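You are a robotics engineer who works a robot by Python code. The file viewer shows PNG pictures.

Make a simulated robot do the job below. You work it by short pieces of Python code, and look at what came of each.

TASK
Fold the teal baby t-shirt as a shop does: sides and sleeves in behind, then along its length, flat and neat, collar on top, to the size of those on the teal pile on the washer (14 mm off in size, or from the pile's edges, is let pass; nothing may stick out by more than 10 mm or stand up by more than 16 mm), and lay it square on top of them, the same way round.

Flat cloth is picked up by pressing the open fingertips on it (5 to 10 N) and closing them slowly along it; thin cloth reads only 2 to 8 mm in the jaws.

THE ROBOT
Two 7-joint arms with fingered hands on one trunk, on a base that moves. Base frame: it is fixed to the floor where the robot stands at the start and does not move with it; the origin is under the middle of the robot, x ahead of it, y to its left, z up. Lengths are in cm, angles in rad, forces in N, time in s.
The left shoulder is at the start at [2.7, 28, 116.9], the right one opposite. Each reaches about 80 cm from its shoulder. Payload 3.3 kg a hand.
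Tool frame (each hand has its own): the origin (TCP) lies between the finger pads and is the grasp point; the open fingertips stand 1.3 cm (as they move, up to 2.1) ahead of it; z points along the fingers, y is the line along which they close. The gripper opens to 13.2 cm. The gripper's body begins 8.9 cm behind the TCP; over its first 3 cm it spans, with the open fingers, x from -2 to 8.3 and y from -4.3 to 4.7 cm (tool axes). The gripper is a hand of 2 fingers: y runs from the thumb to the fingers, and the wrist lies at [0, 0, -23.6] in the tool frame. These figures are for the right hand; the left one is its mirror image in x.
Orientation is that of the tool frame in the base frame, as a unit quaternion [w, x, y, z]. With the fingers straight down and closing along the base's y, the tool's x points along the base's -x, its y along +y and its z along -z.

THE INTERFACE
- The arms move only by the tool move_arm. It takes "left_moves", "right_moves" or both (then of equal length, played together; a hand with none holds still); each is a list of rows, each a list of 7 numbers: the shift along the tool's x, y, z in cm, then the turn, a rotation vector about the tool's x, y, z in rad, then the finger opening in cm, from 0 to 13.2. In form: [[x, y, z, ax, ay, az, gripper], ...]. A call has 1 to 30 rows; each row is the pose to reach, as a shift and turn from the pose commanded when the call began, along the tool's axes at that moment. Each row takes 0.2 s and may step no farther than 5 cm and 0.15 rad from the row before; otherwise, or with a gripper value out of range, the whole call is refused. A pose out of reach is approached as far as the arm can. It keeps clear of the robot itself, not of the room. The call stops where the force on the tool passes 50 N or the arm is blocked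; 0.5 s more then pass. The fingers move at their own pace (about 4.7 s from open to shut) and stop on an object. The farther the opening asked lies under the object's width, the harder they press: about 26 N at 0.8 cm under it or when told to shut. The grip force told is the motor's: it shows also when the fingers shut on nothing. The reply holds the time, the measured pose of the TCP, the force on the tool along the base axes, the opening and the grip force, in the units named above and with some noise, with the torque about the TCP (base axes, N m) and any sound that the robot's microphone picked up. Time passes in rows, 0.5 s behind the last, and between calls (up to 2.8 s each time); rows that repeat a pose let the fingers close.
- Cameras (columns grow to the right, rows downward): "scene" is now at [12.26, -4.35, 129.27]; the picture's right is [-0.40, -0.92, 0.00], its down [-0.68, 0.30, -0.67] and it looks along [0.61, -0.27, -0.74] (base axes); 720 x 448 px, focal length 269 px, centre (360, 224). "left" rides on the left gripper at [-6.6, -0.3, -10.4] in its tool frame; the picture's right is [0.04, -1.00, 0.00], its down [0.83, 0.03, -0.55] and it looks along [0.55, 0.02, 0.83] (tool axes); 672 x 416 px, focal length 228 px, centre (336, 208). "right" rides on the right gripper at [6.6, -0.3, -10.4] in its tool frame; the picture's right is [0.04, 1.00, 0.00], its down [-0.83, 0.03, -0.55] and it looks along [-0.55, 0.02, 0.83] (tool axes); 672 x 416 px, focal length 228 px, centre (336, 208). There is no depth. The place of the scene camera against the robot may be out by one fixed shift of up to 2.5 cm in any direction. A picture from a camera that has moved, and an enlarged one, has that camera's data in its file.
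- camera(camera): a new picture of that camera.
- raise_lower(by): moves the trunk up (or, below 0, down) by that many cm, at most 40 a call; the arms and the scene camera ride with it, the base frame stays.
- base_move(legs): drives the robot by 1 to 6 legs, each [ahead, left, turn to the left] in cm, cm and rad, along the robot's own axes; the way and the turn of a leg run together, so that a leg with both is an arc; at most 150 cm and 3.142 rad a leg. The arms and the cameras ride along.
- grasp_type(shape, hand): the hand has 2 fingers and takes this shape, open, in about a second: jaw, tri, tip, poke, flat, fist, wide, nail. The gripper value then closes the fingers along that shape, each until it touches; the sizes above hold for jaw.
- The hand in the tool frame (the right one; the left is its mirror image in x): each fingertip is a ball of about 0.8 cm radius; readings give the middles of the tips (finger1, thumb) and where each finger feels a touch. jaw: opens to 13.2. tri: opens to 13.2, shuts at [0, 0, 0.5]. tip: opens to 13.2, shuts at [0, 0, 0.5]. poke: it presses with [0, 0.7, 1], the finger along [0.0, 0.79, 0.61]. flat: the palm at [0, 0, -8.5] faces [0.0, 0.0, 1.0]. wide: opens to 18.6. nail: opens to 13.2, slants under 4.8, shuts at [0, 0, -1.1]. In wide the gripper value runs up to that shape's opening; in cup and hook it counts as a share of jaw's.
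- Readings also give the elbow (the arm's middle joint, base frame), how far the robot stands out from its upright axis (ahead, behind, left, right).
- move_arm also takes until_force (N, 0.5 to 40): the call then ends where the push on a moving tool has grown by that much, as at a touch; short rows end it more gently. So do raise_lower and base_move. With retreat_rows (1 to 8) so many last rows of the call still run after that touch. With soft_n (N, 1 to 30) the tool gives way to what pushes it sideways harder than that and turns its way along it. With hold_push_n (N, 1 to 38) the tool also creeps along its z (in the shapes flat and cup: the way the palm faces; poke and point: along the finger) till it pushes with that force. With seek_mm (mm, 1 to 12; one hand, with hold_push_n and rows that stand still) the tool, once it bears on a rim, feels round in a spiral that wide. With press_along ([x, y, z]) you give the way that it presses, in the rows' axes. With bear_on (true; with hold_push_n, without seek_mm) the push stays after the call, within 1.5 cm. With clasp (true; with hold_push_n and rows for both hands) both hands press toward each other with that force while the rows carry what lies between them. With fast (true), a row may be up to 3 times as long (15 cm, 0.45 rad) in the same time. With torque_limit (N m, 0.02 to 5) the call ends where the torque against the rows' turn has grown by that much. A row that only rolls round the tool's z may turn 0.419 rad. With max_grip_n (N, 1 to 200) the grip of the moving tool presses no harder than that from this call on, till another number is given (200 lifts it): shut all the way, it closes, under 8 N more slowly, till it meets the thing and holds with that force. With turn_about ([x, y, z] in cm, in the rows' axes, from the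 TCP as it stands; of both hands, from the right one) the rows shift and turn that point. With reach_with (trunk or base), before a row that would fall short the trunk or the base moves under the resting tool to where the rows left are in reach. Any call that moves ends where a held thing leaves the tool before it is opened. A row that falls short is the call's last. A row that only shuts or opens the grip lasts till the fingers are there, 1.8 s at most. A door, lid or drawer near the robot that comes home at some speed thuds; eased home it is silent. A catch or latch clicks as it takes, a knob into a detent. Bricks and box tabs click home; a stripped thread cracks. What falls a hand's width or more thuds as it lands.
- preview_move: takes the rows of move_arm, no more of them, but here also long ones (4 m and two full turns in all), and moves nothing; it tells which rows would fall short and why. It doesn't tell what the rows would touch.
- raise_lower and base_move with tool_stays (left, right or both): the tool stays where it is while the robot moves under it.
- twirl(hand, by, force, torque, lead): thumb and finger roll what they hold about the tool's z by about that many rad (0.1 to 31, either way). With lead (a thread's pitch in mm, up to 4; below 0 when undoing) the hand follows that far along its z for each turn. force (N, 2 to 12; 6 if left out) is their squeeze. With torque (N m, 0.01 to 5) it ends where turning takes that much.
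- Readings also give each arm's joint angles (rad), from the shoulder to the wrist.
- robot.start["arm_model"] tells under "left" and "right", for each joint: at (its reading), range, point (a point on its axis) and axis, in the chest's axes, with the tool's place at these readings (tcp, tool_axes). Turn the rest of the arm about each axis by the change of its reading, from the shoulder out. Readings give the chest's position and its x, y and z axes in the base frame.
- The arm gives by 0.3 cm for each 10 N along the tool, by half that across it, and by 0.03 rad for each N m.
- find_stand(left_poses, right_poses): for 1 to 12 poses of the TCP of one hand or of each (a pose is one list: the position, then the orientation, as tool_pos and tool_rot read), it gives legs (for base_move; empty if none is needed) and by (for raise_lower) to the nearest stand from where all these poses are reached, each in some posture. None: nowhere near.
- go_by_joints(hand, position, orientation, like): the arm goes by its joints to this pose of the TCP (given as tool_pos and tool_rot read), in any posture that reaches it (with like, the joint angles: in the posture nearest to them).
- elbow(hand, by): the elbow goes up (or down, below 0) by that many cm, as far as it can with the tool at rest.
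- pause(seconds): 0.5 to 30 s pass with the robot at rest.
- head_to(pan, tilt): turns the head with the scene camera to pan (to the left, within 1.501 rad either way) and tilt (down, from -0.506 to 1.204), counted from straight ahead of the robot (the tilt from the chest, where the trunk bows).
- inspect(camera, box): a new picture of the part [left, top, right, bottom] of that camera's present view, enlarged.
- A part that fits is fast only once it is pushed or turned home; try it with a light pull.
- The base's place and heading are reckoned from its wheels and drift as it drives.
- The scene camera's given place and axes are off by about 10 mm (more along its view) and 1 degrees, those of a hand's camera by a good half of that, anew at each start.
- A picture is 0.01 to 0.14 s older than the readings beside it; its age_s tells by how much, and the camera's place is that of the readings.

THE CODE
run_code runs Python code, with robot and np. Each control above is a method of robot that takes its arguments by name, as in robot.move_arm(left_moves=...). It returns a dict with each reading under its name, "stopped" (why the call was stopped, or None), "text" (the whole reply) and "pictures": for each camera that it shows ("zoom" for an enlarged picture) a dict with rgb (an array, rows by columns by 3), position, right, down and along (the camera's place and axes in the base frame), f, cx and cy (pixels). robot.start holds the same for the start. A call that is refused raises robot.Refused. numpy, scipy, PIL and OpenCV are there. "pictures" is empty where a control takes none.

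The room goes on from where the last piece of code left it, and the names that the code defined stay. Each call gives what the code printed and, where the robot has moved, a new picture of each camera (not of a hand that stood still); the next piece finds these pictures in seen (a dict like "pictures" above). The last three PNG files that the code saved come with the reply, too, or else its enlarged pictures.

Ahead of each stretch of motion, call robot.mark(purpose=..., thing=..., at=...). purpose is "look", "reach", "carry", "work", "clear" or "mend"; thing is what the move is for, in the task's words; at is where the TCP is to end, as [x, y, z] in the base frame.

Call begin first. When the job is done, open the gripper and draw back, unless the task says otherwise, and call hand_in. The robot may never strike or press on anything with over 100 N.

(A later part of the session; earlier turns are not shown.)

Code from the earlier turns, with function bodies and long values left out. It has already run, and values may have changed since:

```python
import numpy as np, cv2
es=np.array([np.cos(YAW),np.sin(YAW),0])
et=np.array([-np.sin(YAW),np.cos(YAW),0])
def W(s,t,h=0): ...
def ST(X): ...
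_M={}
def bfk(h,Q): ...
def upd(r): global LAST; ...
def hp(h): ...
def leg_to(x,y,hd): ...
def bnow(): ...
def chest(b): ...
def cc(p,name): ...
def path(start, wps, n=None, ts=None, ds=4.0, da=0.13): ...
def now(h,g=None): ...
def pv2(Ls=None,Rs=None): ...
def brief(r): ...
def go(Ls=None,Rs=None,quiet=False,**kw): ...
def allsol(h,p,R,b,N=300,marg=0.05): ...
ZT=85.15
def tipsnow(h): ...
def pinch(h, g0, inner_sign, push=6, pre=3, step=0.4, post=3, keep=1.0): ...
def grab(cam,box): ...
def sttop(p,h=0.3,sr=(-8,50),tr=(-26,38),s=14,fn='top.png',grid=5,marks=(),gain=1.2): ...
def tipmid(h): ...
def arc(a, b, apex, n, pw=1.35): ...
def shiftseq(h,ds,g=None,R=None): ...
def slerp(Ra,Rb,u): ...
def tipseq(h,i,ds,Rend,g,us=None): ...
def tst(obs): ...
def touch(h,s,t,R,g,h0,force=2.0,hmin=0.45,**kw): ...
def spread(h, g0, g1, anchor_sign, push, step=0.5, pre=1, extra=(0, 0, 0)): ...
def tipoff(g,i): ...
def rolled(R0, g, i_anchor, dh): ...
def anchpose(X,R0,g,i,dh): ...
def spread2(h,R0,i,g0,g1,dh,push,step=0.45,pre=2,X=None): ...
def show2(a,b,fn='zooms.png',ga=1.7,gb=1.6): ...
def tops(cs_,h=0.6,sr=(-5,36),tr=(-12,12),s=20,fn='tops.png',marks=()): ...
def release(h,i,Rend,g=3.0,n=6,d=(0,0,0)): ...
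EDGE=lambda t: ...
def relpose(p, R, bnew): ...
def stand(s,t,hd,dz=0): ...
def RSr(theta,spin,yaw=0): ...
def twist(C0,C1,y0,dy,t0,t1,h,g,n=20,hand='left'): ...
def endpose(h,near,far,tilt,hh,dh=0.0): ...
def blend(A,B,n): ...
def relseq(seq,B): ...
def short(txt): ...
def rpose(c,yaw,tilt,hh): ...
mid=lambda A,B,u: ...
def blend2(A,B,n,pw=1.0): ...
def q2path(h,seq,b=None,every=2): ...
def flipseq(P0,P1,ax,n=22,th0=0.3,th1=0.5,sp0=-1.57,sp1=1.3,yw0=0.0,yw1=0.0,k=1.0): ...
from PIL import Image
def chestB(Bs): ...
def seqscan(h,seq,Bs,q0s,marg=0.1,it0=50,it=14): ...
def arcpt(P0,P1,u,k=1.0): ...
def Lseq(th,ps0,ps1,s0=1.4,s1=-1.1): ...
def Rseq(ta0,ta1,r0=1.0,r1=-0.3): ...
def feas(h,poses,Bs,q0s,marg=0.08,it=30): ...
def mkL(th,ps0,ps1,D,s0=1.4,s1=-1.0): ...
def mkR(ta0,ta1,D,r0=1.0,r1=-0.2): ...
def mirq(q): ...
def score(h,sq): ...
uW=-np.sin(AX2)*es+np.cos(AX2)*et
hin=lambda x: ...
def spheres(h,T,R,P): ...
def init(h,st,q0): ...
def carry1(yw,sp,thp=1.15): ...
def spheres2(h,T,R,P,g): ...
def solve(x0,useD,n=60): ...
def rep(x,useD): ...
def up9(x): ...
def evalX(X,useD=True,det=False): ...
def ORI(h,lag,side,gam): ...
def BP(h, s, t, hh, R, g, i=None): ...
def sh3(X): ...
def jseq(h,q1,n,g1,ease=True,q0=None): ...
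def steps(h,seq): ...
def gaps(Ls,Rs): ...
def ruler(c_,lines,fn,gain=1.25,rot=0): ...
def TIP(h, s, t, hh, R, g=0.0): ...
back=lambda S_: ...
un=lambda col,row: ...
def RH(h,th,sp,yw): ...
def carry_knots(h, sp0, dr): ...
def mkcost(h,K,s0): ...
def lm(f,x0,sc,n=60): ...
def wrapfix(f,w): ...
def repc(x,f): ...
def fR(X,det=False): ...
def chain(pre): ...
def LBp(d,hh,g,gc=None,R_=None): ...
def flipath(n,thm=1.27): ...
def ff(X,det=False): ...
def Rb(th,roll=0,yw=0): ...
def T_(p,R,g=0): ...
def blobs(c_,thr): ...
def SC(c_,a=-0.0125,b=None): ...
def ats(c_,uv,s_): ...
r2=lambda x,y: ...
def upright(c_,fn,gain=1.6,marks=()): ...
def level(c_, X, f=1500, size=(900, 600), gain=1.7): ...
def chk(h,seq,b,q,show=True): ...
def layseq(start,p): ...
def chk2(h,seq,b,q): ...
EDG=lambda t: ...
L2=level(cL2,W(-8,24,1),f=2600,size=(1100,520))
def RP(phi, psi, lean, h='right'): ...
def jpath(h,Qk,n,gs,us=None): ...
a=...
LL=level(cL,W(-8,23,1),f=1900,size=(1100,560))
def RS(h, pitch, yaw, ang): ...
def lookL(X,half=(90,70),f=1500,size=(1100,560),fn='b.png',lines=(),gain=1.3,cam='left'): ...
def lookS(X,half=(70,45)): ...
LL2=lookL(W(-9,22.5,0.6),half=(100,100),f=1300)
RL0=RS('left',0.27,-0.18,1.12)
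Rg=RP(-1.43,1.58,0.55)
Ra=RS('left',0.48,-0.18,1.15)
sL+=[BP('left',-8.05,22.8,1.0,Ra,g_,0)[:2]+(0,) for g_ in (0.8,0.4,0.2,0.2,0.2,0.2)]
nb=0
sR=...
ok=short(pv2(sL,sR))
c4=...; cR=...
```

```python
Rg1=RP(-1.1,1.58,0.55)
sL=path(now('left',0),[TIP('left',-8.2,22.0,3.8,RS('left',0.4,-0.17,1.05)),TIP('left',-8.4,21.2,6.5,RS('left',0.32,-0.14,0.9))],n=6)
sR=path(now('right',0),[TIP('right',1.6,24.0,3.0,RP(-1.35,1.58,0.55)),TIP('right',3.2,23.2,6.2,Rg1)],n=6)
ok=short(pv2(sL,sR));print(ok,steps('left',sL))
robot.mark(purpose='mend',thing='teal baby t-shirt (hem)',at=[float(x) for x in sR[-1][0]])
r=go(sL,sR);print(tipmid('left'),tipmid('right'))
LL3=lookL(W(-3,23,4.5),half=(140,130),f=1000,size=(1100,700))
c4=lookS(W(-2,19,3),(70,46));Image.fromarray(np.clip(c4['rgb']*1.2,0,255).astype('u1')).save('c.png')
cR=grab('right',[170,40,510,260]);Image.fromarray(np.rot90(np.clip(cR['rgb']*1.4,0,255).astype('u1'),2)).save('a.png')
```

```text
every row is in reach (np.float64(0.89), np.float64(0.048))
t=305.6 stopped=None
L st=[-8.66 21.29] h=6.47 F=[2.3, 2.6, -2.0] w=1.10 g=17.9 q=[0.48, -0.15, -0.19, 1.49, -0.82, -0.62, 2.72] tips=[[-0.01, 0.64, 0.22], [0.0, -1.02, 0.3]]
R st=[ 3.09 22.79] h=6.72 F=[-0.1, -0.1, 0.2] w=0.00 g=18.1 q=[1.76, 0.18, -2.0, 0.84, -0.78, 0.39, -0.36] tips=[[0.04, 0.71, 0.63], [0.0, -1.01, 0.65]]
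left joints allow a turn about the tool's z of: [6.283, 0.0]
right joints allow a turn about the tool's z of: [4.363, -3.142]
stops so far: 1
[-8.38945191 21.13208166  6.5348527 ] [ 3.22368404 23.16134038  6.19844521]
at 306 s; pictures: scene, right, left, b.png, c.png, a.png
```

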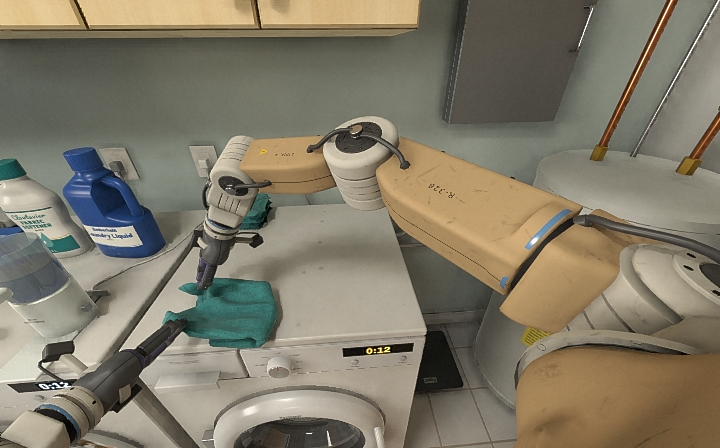

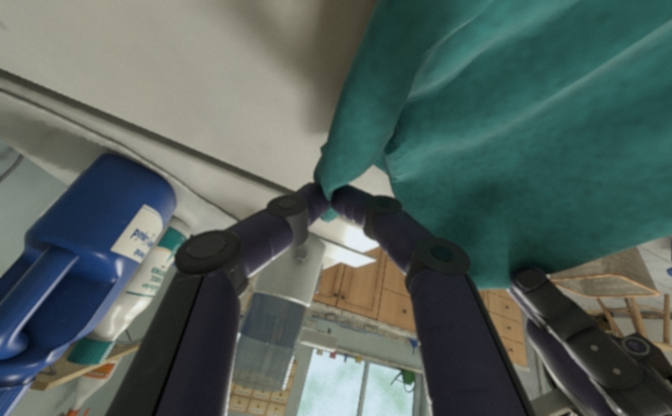

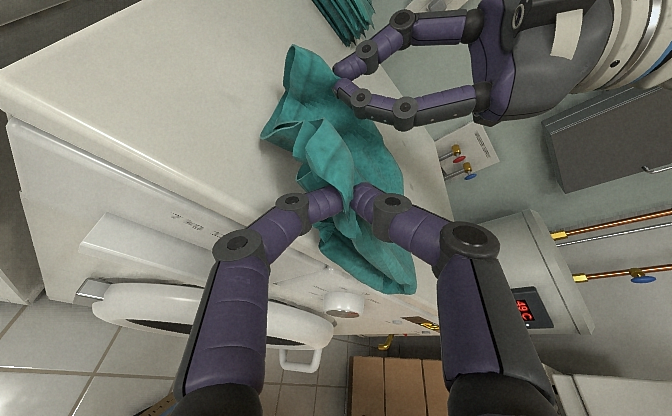

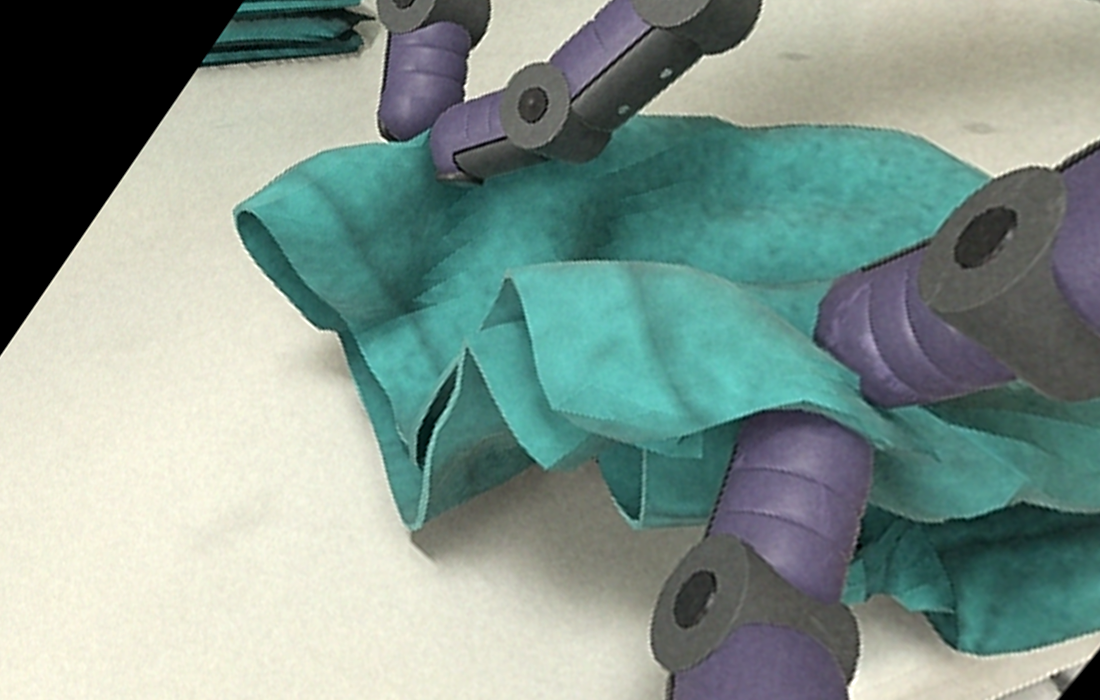

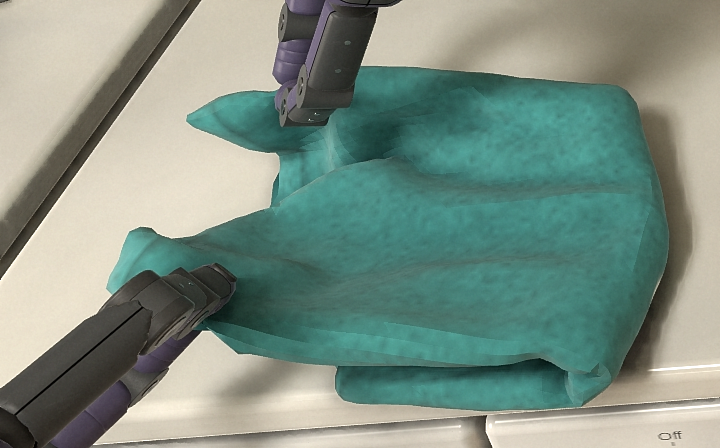

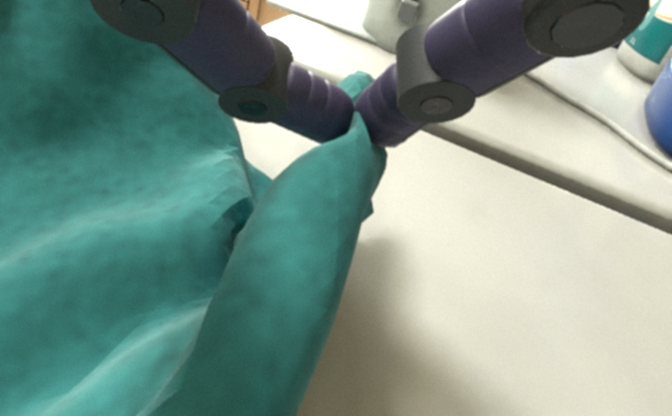

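```python
Rg2=RP(-0.25,1.2,0.5)
sL=path(now('left',0),[TIP('left',-8.6,18.6,9.9,RS('left',0.3,-0.1,0.6)),TIP('left',-8.4,14.5,12.4,RS('left',0.3,-0.05,0.25))],n=9)
sR=path(now('right',0),[TIP('right',5.2,20.4,9.7,RP(-0.7,1.45,0.53)),TIP('right',6.4,16.3,12.4,Rg2)],n=9)
ok=short(pv2(sL,sR));print(ok,steps('left',sL),steps('right',sR));print(gaps(sL,sR))
if ok=='every row is in reach':
    robot.mark(purpose='mend',thing='teal baby t-shirt (hem)',at=[float(x) for x in sR[-1][0]])
    r=go(sL,sR);print(tipmid('left'),tipmid('right'))
    c4=lookS(W(-2,14,6),(80,54));Image.fromarray(np.clip(c4['rgb']*1.2,0,255).astype('u1')).save('c.png')
```

```text
every row is in reach (np.float64(1.07), np.float64(0.07)) (np.float64(1.27), np.float64(0.102))
(array([ 7.7,  8.4,  9. ,  9.6, 10.1, 10.5, 10.9, 11.2, 11.4]), {'left': array([ 5.9,  6.8,  7.6,  8.4,  9. ,  9.7, 10.3, 10.8, 11.2]), 'right': array([ 6.1,  7. ,  7.7,  8.4,  9.1,  9.7, 10.2, 10.7, 11.1])})
t=309.5 stopped=None
L st=[-8.59 14.71] h=12.37 F=[2.3, 2.5, -2.2] w=1.10 g=18.0 q=[0.46, -0.12, -0.56, 1.79, -0.48, -0.87, 2.24] tips=[[-0.01, 0.64, 0.22], [0.0, -1.02, 0.3]]
R st=[ 6.23 15.84] h=12.76 F=[0.0, 0.0, 0.4] w=0.00 g=18.0 q=[2.09, 0.33, -2.24, 1.3, -0.75, 0.28, -1.0] tips=[[0.0, 0.64, 0.6], [0.0, -1.01, 0.65]]
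left joints allow a turn about the tool's z of: [6.283, 0.0]
right joints allow a turn about the tool's z of: [4.538, -2.094]
stops so far: 1
[-8.33785653 14.51239603 12.34088485] [ 6.37284107 16.28178384 12.29995002]
at 310 s; pictures: scene, right, left, c.png
```

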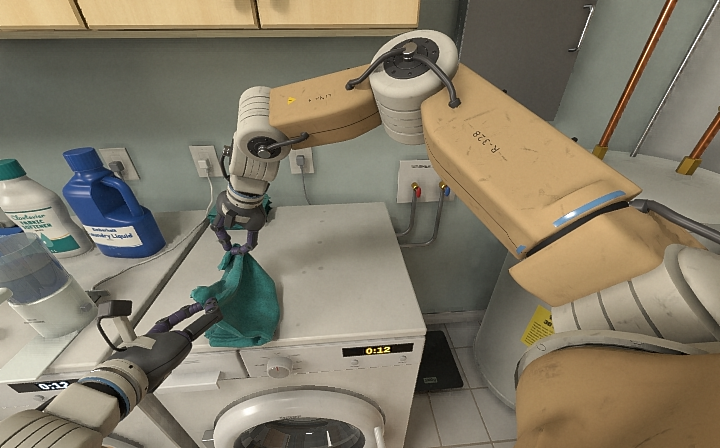

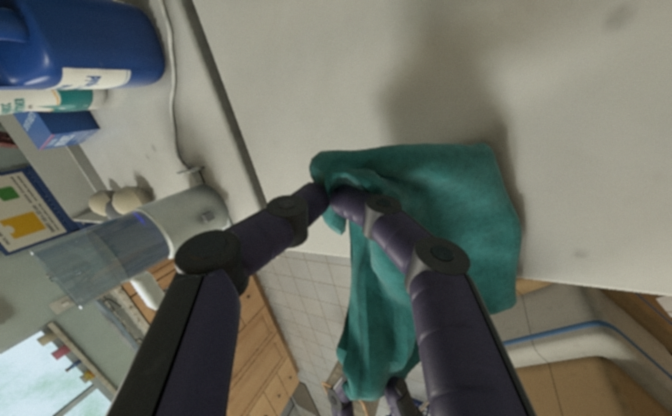

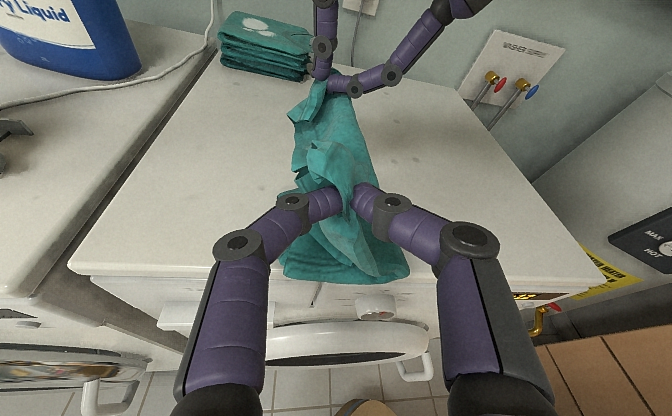

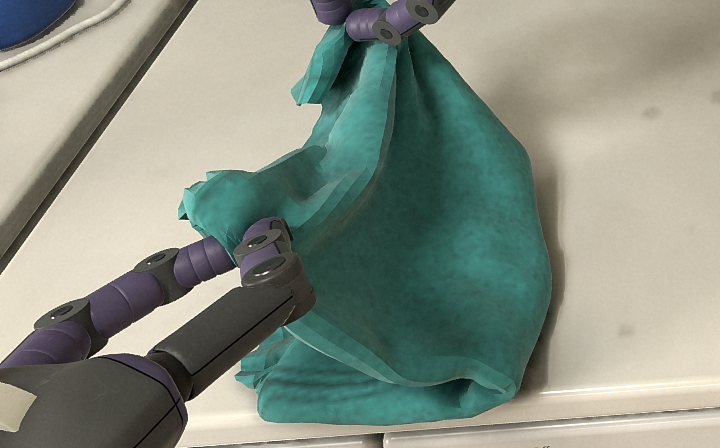

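```python
z=grab('left',[240,60,420,200]);Image.fromarray(np.clip(z['rgb']*1.3,0,255).astype('u1')).save('a.png')
z2=grab('left',[240,180,440,300]);Image.fromarray(np.clip(z2['rgb']*1.3,0,255).astype('u1')).save('b.png')
z3=grab('right',[260,130,560,416]);Image.fromarray(np.clip(z3['rgb']*1.5,0,255).astype('u1')).save('c.png')
```

```text
at 310 s; pictures: a.png, b.png, c.png
```

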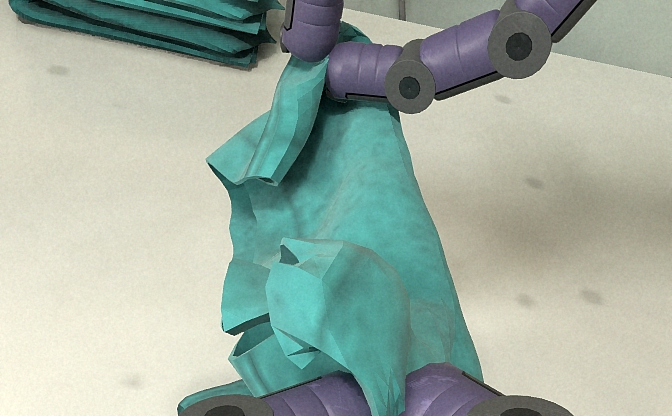

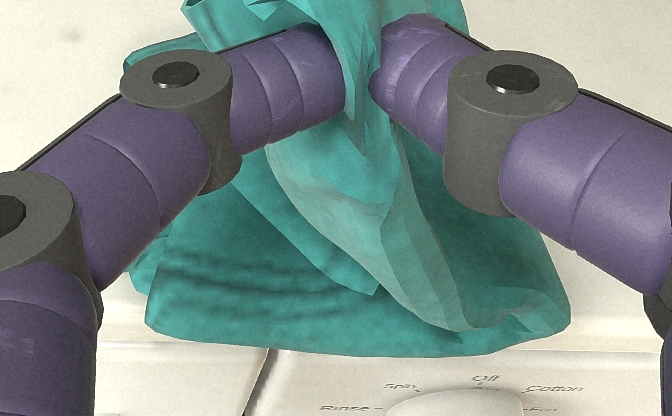

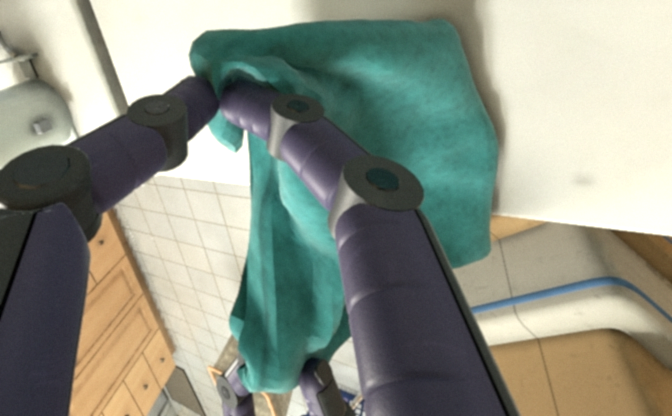

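```python
fs=SC(cc(robot.camera(camera='scene')['pictures']['scene'],'scene'))
# earlier head picture from stand C, and this one, for the dispenser's lever and body
zs=SC(grab('scene',[0,220,160,410]));Image.fromarray(zs['rgb']).save('a.png')
a_=SC(cc(a,'scene')) if isinstance(a,dict) else None
print(type(a),[k for k in ('cS','c2','cSp','cP') if k in globals()])
sttop(zs,h=0,sr=(-16,20),tr=(32,68),s=20,fn='b.png',grid=2)
```

```text
<class 'tuple'> ['cS', 'c2', 'cSp', 'cP']
at 310 s; pictures: a.png, b.png
```

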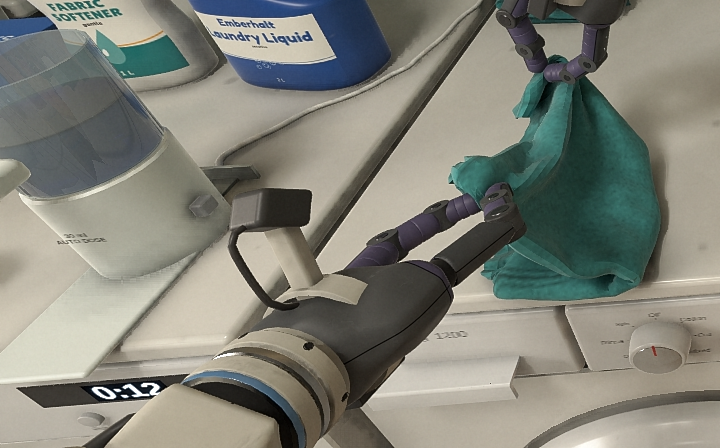

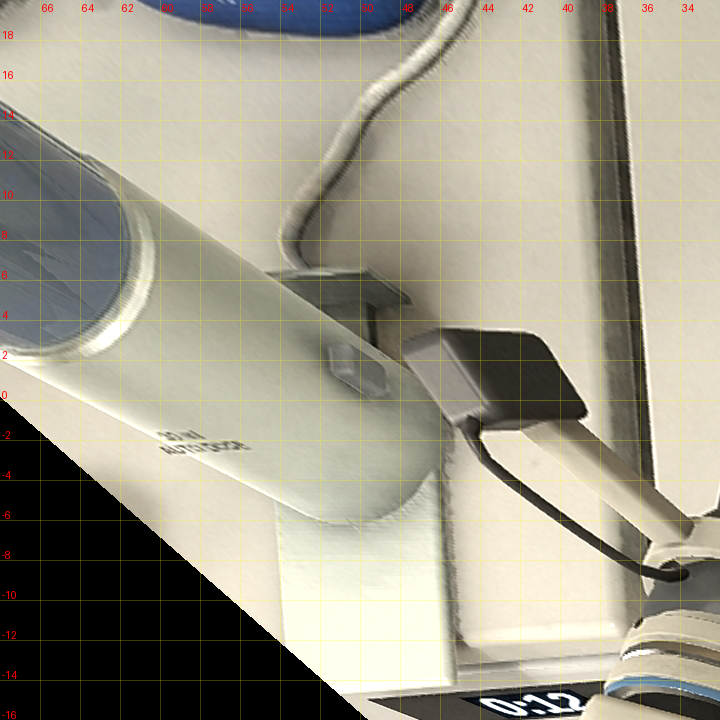

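```python
Mu=np.eye(3)-2*np.outer(uW,uW);Mx=np.diag([-1.,1,1])
def MIR(R): return Mu@R@Mx
def segd(P,a,b):
    d=b-a;u=np.clip((P-a)@d/(d@d),0,1);return np.linalg.norm(P-a-u[...,None]*d,axis=-1)
def clear(h,Q,B,g=3):
    c,Cx=chest(B);T,R,P,A=bfk(h,np.atleast_2d(Q));n=len(T)
    Sl,rad=spheres2(h,T[None],R[None],P[None],[g]*n);Sl=Sl[0]
    # add points along forearm and upper arm
    ex=np.stack([P[:,3]*0.75+P[:,4]*0.25,P[:,3]*0.25+P[:,4]*0.75,P[:,3]*0.6+P[:,1]*0.4],1);Sl=np.concatenate([Sl,ex],1);rad=np.r_[rad,5,5,5.5]
    S=c+Sl@Cx.T
    dj=np.minimum(segd(S,W(-1.8,50.3,0),W(-1.8,50.3,19))-5.3,segd(S,W(-6,50,18),W(-14,50,18))-2.2)-rad
    dt=np.hypot(hin(-8.5-(S-W(0,0,0))@es),hin(S[...,2]-ZT))-rad
    db=np.linalg.norm(np.stack([Sl[...,0],hin(np.abs(Sl[...,1])-6),hin(Sl[...,2]-25)],-1),axis=-1)-rad-15
    return dj.min(1),dt[:,6:].min(1),db[:,6:].min(1)
def best(h,p,R,B,N=60):
    Qs,Es=allsol(h,p,R,B,N=N,marg=0.1)
    if not len(Qs): return None
    dj,dt,db=clear(h,Qs,B);rg=_M[h][5];mj=np.minimum(Qs-rg[:,0],rg[:,1]-Qs).min(1)
    sc=np.minimum.reduce([dj,dt+2,db+3,mj*20,20*(Qs[:,1]+0.2+0.3*np.clip(Qs[:,0]-0.3,0,1))]);i=sc.argmax()
    return sc[i].round(1),Qs[i].round(2),dj[i].round(1),dt[i].round(1),db[i].round(1)
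RLm=MIR(ORI('right',0.78,0.22,0.45));RRm=MIR(ORI('left',0.2,0.33,1.6))
for Tc in (21,14):
  for hd in (-0.45,-0.15,0.15):
    for db_ in (6,14):
        B=stand(-52 if hd<0 else -48,Tc+db_,hd,0.2)
        print(Tc,hd,db_,'L',best('left',W(4,Tc-3,2),RLm,B),'R',best('right',W(-8.8,Tc-4,1),RRm,B))
```

```text
21 -0.45 6 L (np.float64(4.8), array([ 1.84,  0.61, -2.29,  1.94, -0.44, -0.66, -1.  ]), np.float64(4.8), np.float64(6.0), np.float64(14.7)) R (np.float64(7.9), array([ 1.14,  0.02, -2.1 ,  1.62,  0.61, -0.87,  1.4 ]), np.float64(26.3), np.float64(8.0), np.float64(4.9))
21 -0.45 14 L (np.float64(5.4), array([ 1.81,  0.33, -2.25,  1.68, -0.53, -0.57, -0.84]), np.float64(5.4), np.float64(6.0), np.float64(11.7)) R (np.float64(10.0), array([ 0.66,  0.3 , -1.35,  1.72,  0.23, -0.59,  0.91]), np.float64(26.3), np.float64(8.0), np.float64(7.6))
21 -0.15 6 L (np.float64(6.1), array([ 1.78,  0.17, -2.26,  1.53, -0.36, -0.37, -1.06]), np.float64(6.6), np.float64(6.0), np.float64(9.9)) R (np.float64(5.0), array([ 1.  ,  0.23, -2.12,  1.83,  1.22, -0.99,  0.87]), np.float64(26.3), np.float64(8.0), np.float64(2.1))
21 -0.15 14 L (np.float64(6.4), array([ 1.72, -0.08, -2.21,  1.21, -0.44, -0.27, -1.  ]), np.float64(6.4), np.float64(6.0), np.float64(6.5)) R (np.float64(9.7), array([ 0.79,  0.58, -1.75,  1.98,  0.85, -0.76,  0.86]), np.float64(26.3), np.float64(8.0), np.float64(6.7))
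21 0.15 6 L (np.float64(5.0), array([ 1.67, -0.15, -2.1 ,  1.25, -0.42, -0.23, -1.23]), np.float64(5.8), np.float64(6.0), np.float64(5.4)) R (np.float64(-3.9), array([ 0.11,  0.37, -1.36,  2.19,  1.33, -0.55, -0.02]), np.float64(26.3), np.float64(8.0), np.float64(-6.9))
21 0.15 14 L None R (np.float64(3.4), array([ 0.13,  0.71, -1.39,  2.32,  1.27, -0.54,  0.23]), np.float64(26.3), np.float64(8.0), np.float64(0.4))
14 -0.45 6 L (np.float64(5.5), array([ 1.84,  0.61, -2.29,  1.94, -0.44, -0.66, -1.  ]), np.float64(7.9), np.float64(6.0), np.float64(14.7)) R (np.float64(7.9), array([ 1.14,  0.02, -2.1 ,  1.62,  0.61, -0.87,  1.4 ]), np.float64(32.4), np.float64(8.0), np.float64(4.9))
14 -0.45 14 L (np.float64(6.4), array([ 1.81,  0.33, -2.25,  1.68, -0.53, -0.57, -0.84]), np.float64(8.2), np.float64(6.0), np.float64(11.7)) R (np.float64(10.0), array([ 0.78,  0.32, -1.51,  1.72,  0.3 , -0.61,  1.02]), np.float64(32.4), np.float64(8.0), np.float64(8.0))
14 -0.15 6 L (np.float64(8.0), array([ 1.7 ,  0.24, -2.11,  1.52, -0.45, -0.41, -1.17]), np.float64(8.3), np.float64(6.0), np.float64(10.7)) R (np.float64(5.0), array([ 1.  ,  0.23, -2.12,  1.83,  1.22, -0.99,  0.87]), np.float64(32.4), np.float64(8.0), np.float64(2.1))
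14 -0.15 14 L (np.float64(7.1), array([ 1.67, -0.05, -2.1 ,  1.2 , -0.5 , -0.3 , -1.1 ]), np.float64(7.5), np.float64(6.0), np.float64(7.0)) R (np.float64(9.7), array([ 0.79,  0.58, -1.75,  1.98,  0.85, -0.76,  0.86]), np.float64(32.4), np.float64(8.0), np.float64(6.7))
14 0.15 6 L (np.float64(5.0), array([ 1.67, -0.15, -2.1 ,  1.25, -0.42, -0.23, -1.23]), np.float64(8.4), np.float64(6.0), np.float64(5.4)) R (np.float64(-3.9), array([ 0.11,  0.37, -1.36,  2.19,  1.33, -0.55, -0.02]), np.float64(32.4), np.float64(8.0), np.float64(-6.9))
14 0.15 14 L None R (np.float64(3.4), array([ 0.13,  0.71, -1.39,  2.32,  1.27, -0.54,  0.23]), np.float64(32.4), np.float64(8.0), np.float64(0.4))
at 310 s; pictures: none, as the robot has not moved
```

```python
b_=bnow();sb=ST(np.array([b_[0],b_[1],0]));Fe=stand(sb[0]+1.3,sb[1]-15,b_[2],b_[3]);leg=leg_to(*Fe[:3]);print(leg)
robot.mark(purpose='mend',thing='teal baby t-shirt (hem)',at=[float(x) for x in hp('right')[0]+1.3*es-15*et])
r=upd(robot.base_move(legs=[leg]));brief(r);print(bnow(),ST(np.array([*bnow()[:2],0])),tipmid('left'),tipmid('right'))
c4=lookS(W(-1,8,5),(85,56));Image.fromarray(np.clip(c4['rgb']*1.2,0,255).astype('u1')).save('c.png')
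z=grab('left',[160,60,420,300]);Image.fromarray(np.clip(z['rgb']*1.3,0,255).astype('u1')).save('a.png')
```

```text
[-9.659694222950684, -11.549039246582078, 0.0]
t=312.7 stopped=None
L st=[-7.47 -0.09] h=12.39 F=[2.3, 2.2, -2.5] w=1.10 g=17.3 q=[0.5, -0.08, -0.61, 1.79, -0.45, -0.86, 2.3] tips=[[-0.01, 0.64, 0.22], [0.0, -1.02, 0.3]]
R st=[7.31 1.07] h=12.79 F=[0.0, 0.2, 0.3] w=0.00 g=17.7 q=[2.09, 0.33, -2.24, 1.3, -0.75, 0.28, -1.0] tips=[[0.0, 0.64, 0.6], [0.0, -1.01, 0.65]]
stops so far: 1
(-1.18, -49.11, 0.873, 0.25) [-49.06093205 -27.9607881 ] [-7.2201714  -0.28591244 12.36076868] [ 7.45065661  1.50722505 12.32982373]
at 313 s; pictures: scene, right, left, c.png, a.png
```

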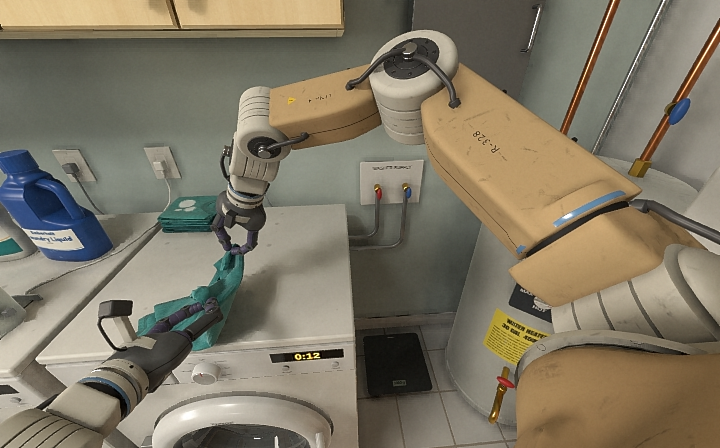

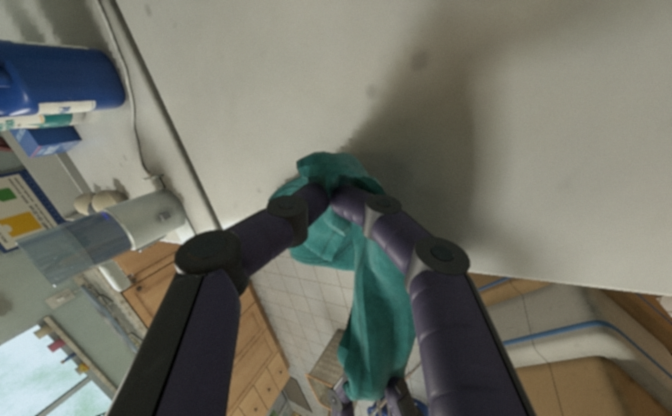

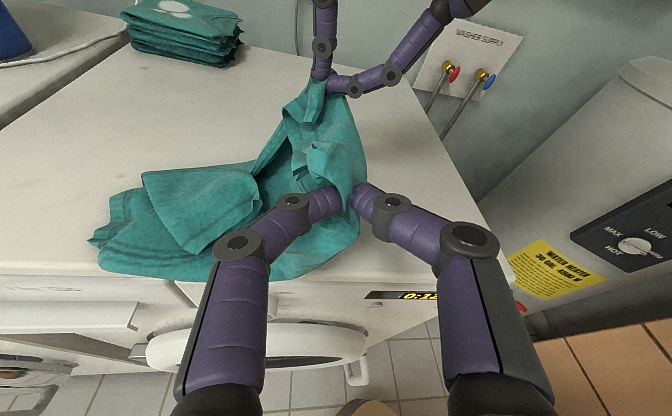

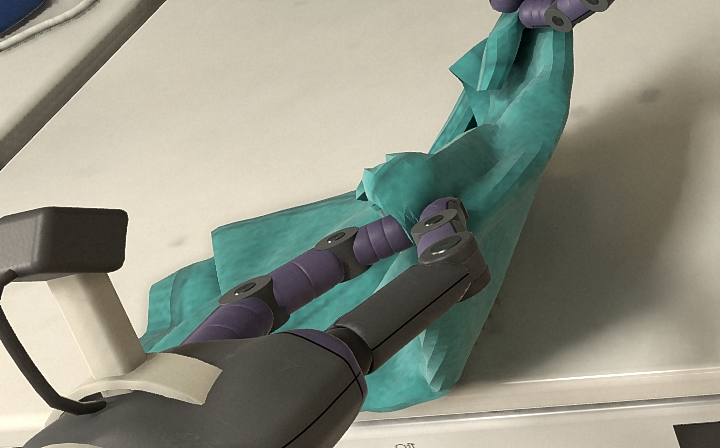

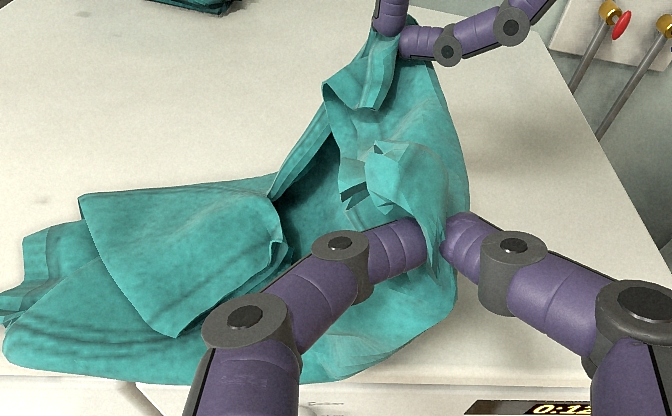

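```python
for a in [(1.45,-0.7,0.42),(1.3,-0.4,0.35),(1.3,0.3,0.3)]:
    Re=RP(*a);Rn=hp('right')[1]
    sR=path(now('right',0),[TIP('right',8.6,-3.5,9.5,slerp(Rn,Re,0.45)),TIP('right',9.3,-7.0,5.5,slerp(Rn,Re,0.85)),TIP('right',9.0,-8.8,3.6,Re),TIP('right',6.3,-9.5,2.4,Re)],n=18)
    sL=path(now('left',0),[TIP('left',-6.9,-5,9.3,RS('left',0.3,0,-0.45)),TIP('left',-6.6,-8.8,5,RS('left',0.3,0.04,-1.0)),TIP('left',-6.4,-10.8,2.6,RS('left',0.3,0.08,-1.3)),TIP('left',-6.3,-11.5,2.0,RS('left',0.3,0.08,-1.4))],n=18)
    print(a,short(pv2(sL,sR)),steps('right',sR),q2path('right',sR)[-1].round(2),q2path('left',sL)[-1].round(2),gaps(sL,sR)[0].min())
```

```text
(1.45, -0.7, 0.42) [('right', '9, 10, 11, 12, 13, 14, 15, 16,', '(1 is at the shoulder)')] (np.float64(3.13), np.float64(0.112)) [ 1.78 -0.19 -2.55  0.69 -1.33  0.57 -2.98] [ 0.78 -0.11 -1.71  1.46  0.61 -0.8   0.87] 7.2
(1.3, -0.4, 0.35) every row is in reach (np.float64(3.06), np.float64(0.101)) [ 1.92 -0.   -2.45  1.12 -1.14  0.39 -2.58] [ 0.78 -0.11 -1.71  1.46  0.61 -0.8   0.87] 7.3
(1.3, 0.3, 0.3) every row is in reach (np.float64(3.02), np.float64(0.097)) [ 2.07  0.2  -2.51  1.5  -0.82  0.21 -2.38] [ 0.78 -0.11 -1.71  1.46  0.61 -0.8   0.87] 7.2
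at 316 s; pictures: scene
```

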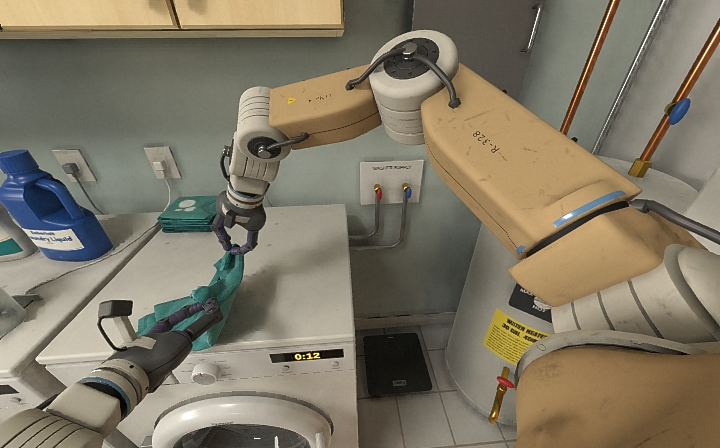

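```python
Re=RP(1.3,-0.4,0.35);Rn=hp('right')[1]
sR=path(now('right',0),[TIP('right',8.6,-3.3,9.8,slerp(Rn,Re,0.5)),TIP('right',9.2,-7.0,6.2,Re)],n=14)
sL=path(now('left',0),[TIP('left',-6.9,-5,9.5,RS('left',0.3,0,-0.55)),TIP('left',-6.6,-8.8,5.6,RS('left',0.3,0.04,-1.25))],n=14)
ok=short(pv2(sL,sR));print(ok,steps('right',sR),steps('left',sL))
if ok=='every row is in reach':
    robot.mark(purpose='mend',thing='teal baby t-shirt (hem)',at=[float(x) for x in sR[-1][0]])
    r=go(sL,sR);print(tipmid('left'),tipmid('right'))
    c4=lookS(W(0,3,3),(100,62));Image.fromarray(np.clip(c4['rgb']*1.2,0,255).astype('u1')).save('c.png')
    LL3=lookL(W(1,-6,4),half=(170,170),f=800,size=(1100,700))
```

```text
every row is in reach (np.float64(0.82), np.float64(0.123)) (np.float64(0.89), np.float64(0.106))
t=322.7 stopped=None
L st=[-6.78 -8.74] h=5.82 F=[2.5, 2.3, -2.0] w=1.08 g=18.4 q=[0.82, -0.0, -1.56, 1.64, 0.45, -0.85, 1.0] tips=[[0.01, 0.61, 0.09], [0.0, -1.02, 0.3]]
R st=[ 9.24 -6.8 ] h=6.88 F=[0.2, -0.1, 0.3] w=0.00 g=17.6 q=[1.87, -0.14, -2.54, 0.66, -1.26, 0.62, -2.88] tips=[[0.0, 0.64, 0.6], [0.0, -1.01, 0.65]]
left joints allow a turn about the tool's z of: [2.618, -1.047]
right joints allow a turn about the tool's z of: [6.109, -0.175]
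stops so far: 1
[-6.64547277 -8.79445231  5.57493781] [ 9.26421001 -6.8406575   6.22986947]
at 323 s; pictures: scene, right, left, c.png, b.png
```

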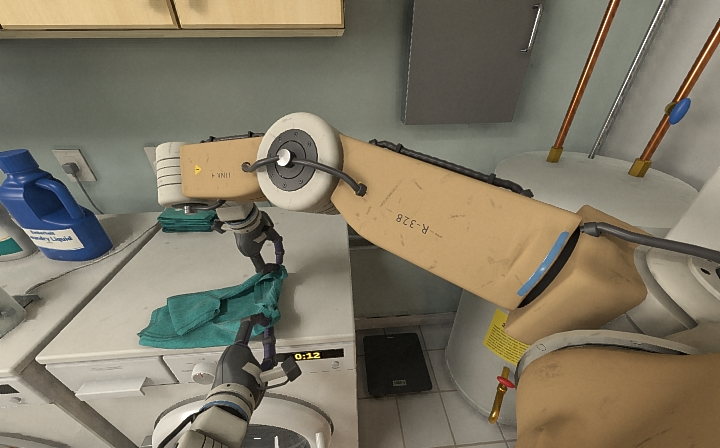

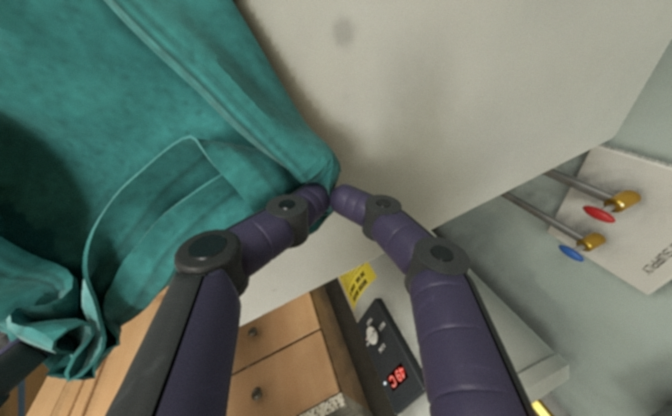

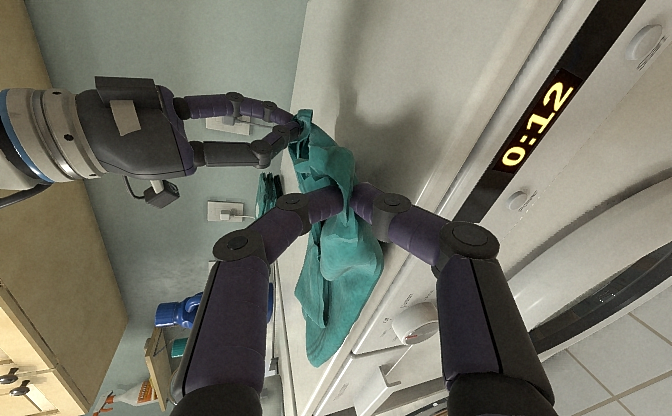

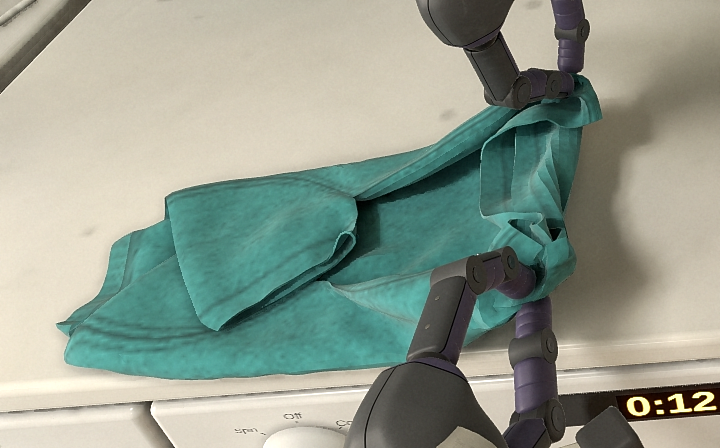

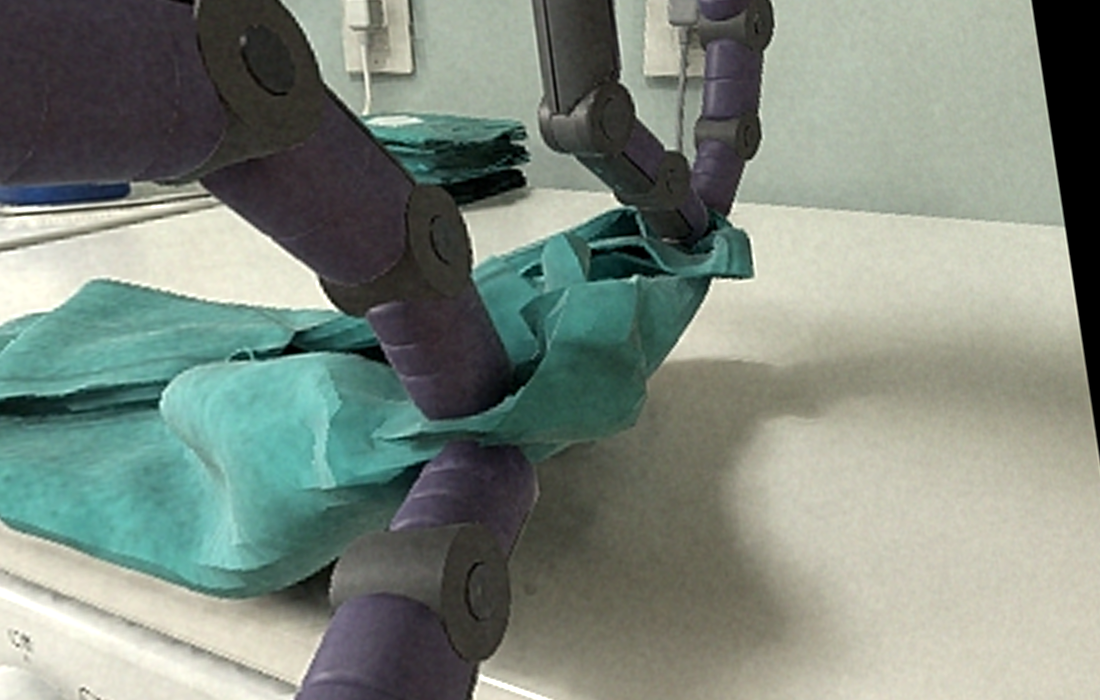

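```python
c5=lookS(W(0,-6,4.5),(56,42));Image.fromarray(np.clip(c5['rgb']*1.4,0,255).astype('u1')).resize((1200,int(1200*c5['rgb'].shape[0]/c5['rgb'].shape[1])),Image.BICUBIC).save('c.png')
z3=grab('right',[0,60,380,416]);Image.fromarray(np.clip(z3['rgb']*1.6,0,255).astype('u1')).resize((900,int(900*z3['rgb'].shape[0]/z3['rgb'].shape[1])),Image.BICUBIC).save('a.png')
sttop(c4,h=1.2,sr=(-12,14),tr=(-16,26),s=26,fn='b.png',grid=2)
```

```text
at 323 s; pictures: c.png, a.png, b.png
```

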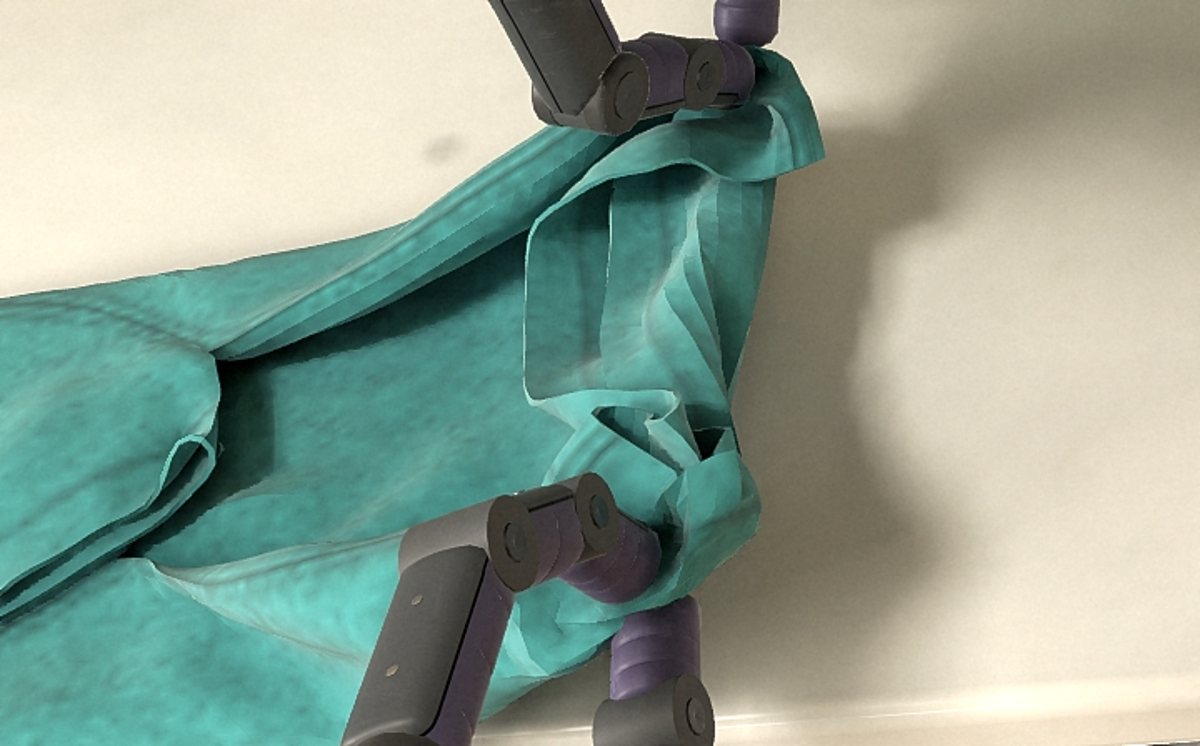

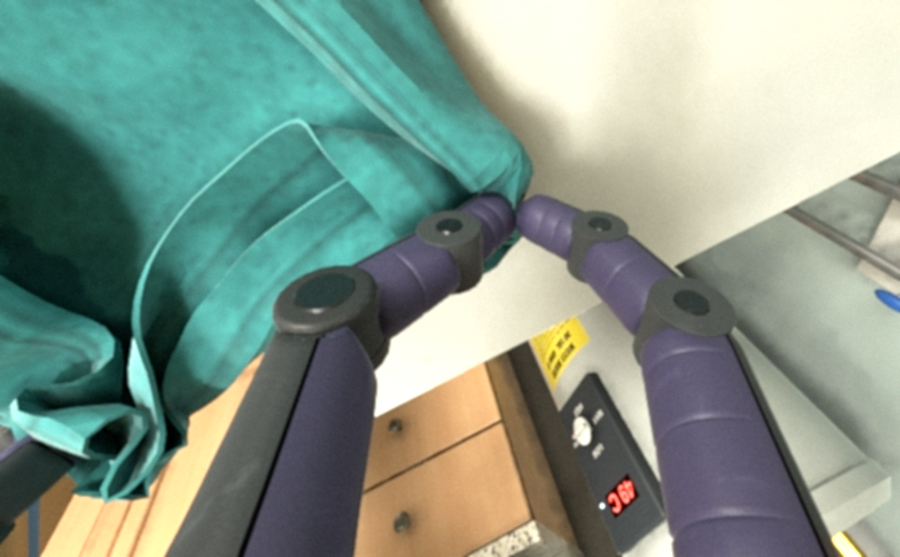

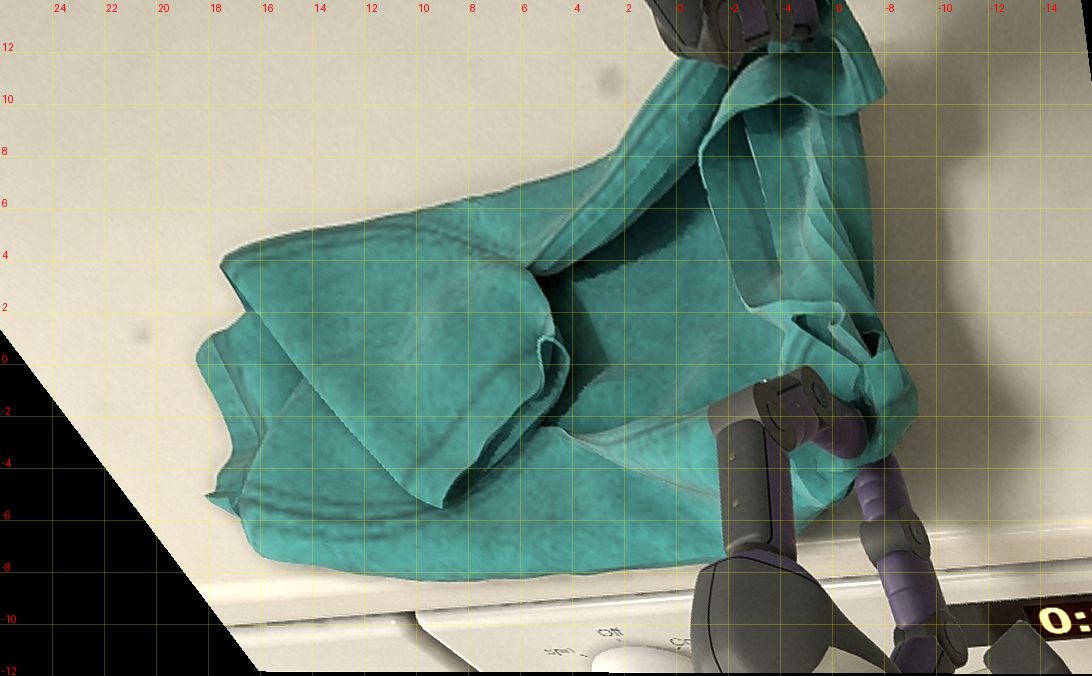

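```python
RLe=RS('left',0.3,0.04,-1.5);Re2=RP(1.15,-0.1,0.3)
sR=path(now('right',0),[TIP('right',10.0,-8.0,4.0,slerp(Re,Re2,0.5)),TIP('right',10.4,-8.6,2.4,Re2)],n=6)
sL=path(now('left',0),[TIP('left',-6.7,-9.9,3.6,RS('left',0.3,0.04,-1.42)),TIP('left',-6.8,-10.5,1.9,RLe)],n=6)
ok=short(pv2(sL,sR));print(ok)
robot.mark(purpose='mend',thing='teal baby t-shirt (hem)',at=[float(x) for x in sR[-1][0]])
r=go(sL,sR);print([sh3(x) for x in tipsnow('left')],[sh3(x) for x in tipsnow('right')])
c5=lookS(W(1,-6,2),(62,46));Image.fromarray(np.clip(c5['rgb']*1.4,0,255).astype('u1')).resize((1100,int(1100*c5['rgb'].shape[0]/c5['rgb'].shape[1])),Image.BICUBIC).save('c.png')
LL3=lookL(W(1,-8,2),half=(170,170),f=800,size=(1100,600))
```

```text
every row is in reach
t=324.9 stopped=None
L st=[ -6.93 -10.53] h=2.24 F=[2.8, 2.4, -2.5] w=1.08 g=18.0 q=[0.84, -0.05, -1.73, 1.53, 0.55, -0.8, 0.86] tips=[[0.01, 0.61, 0.09], [0.0, -1.02, 0.3]]
R st=[10.28 -8.73] h=3.05 F=[-0.4, -0.2, 1.0] w=0.00 g=17.5 q=[1.86, 0.14, -2.28, 1.01, -1.18, 0.27, -2.62] tips=[[0.0, 0.64, 0.6], [0.0, -1.01, 0.65]]
left joints allow a turn about the tool's z of: [2.094, -1.047]
right joints allow a turn about the tool's z of: [5.76, -0.524]
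stops so far: 1
[array([ -6.66, -10.47,   2.79]), array([ -6.95, -10.62,   1.18])] [array([11.01, -9.01,  2.65]), array([ 9.59, -8.34,  2.15])]
at 325 s; pictures: scene, right, left, c.png, b.png
```

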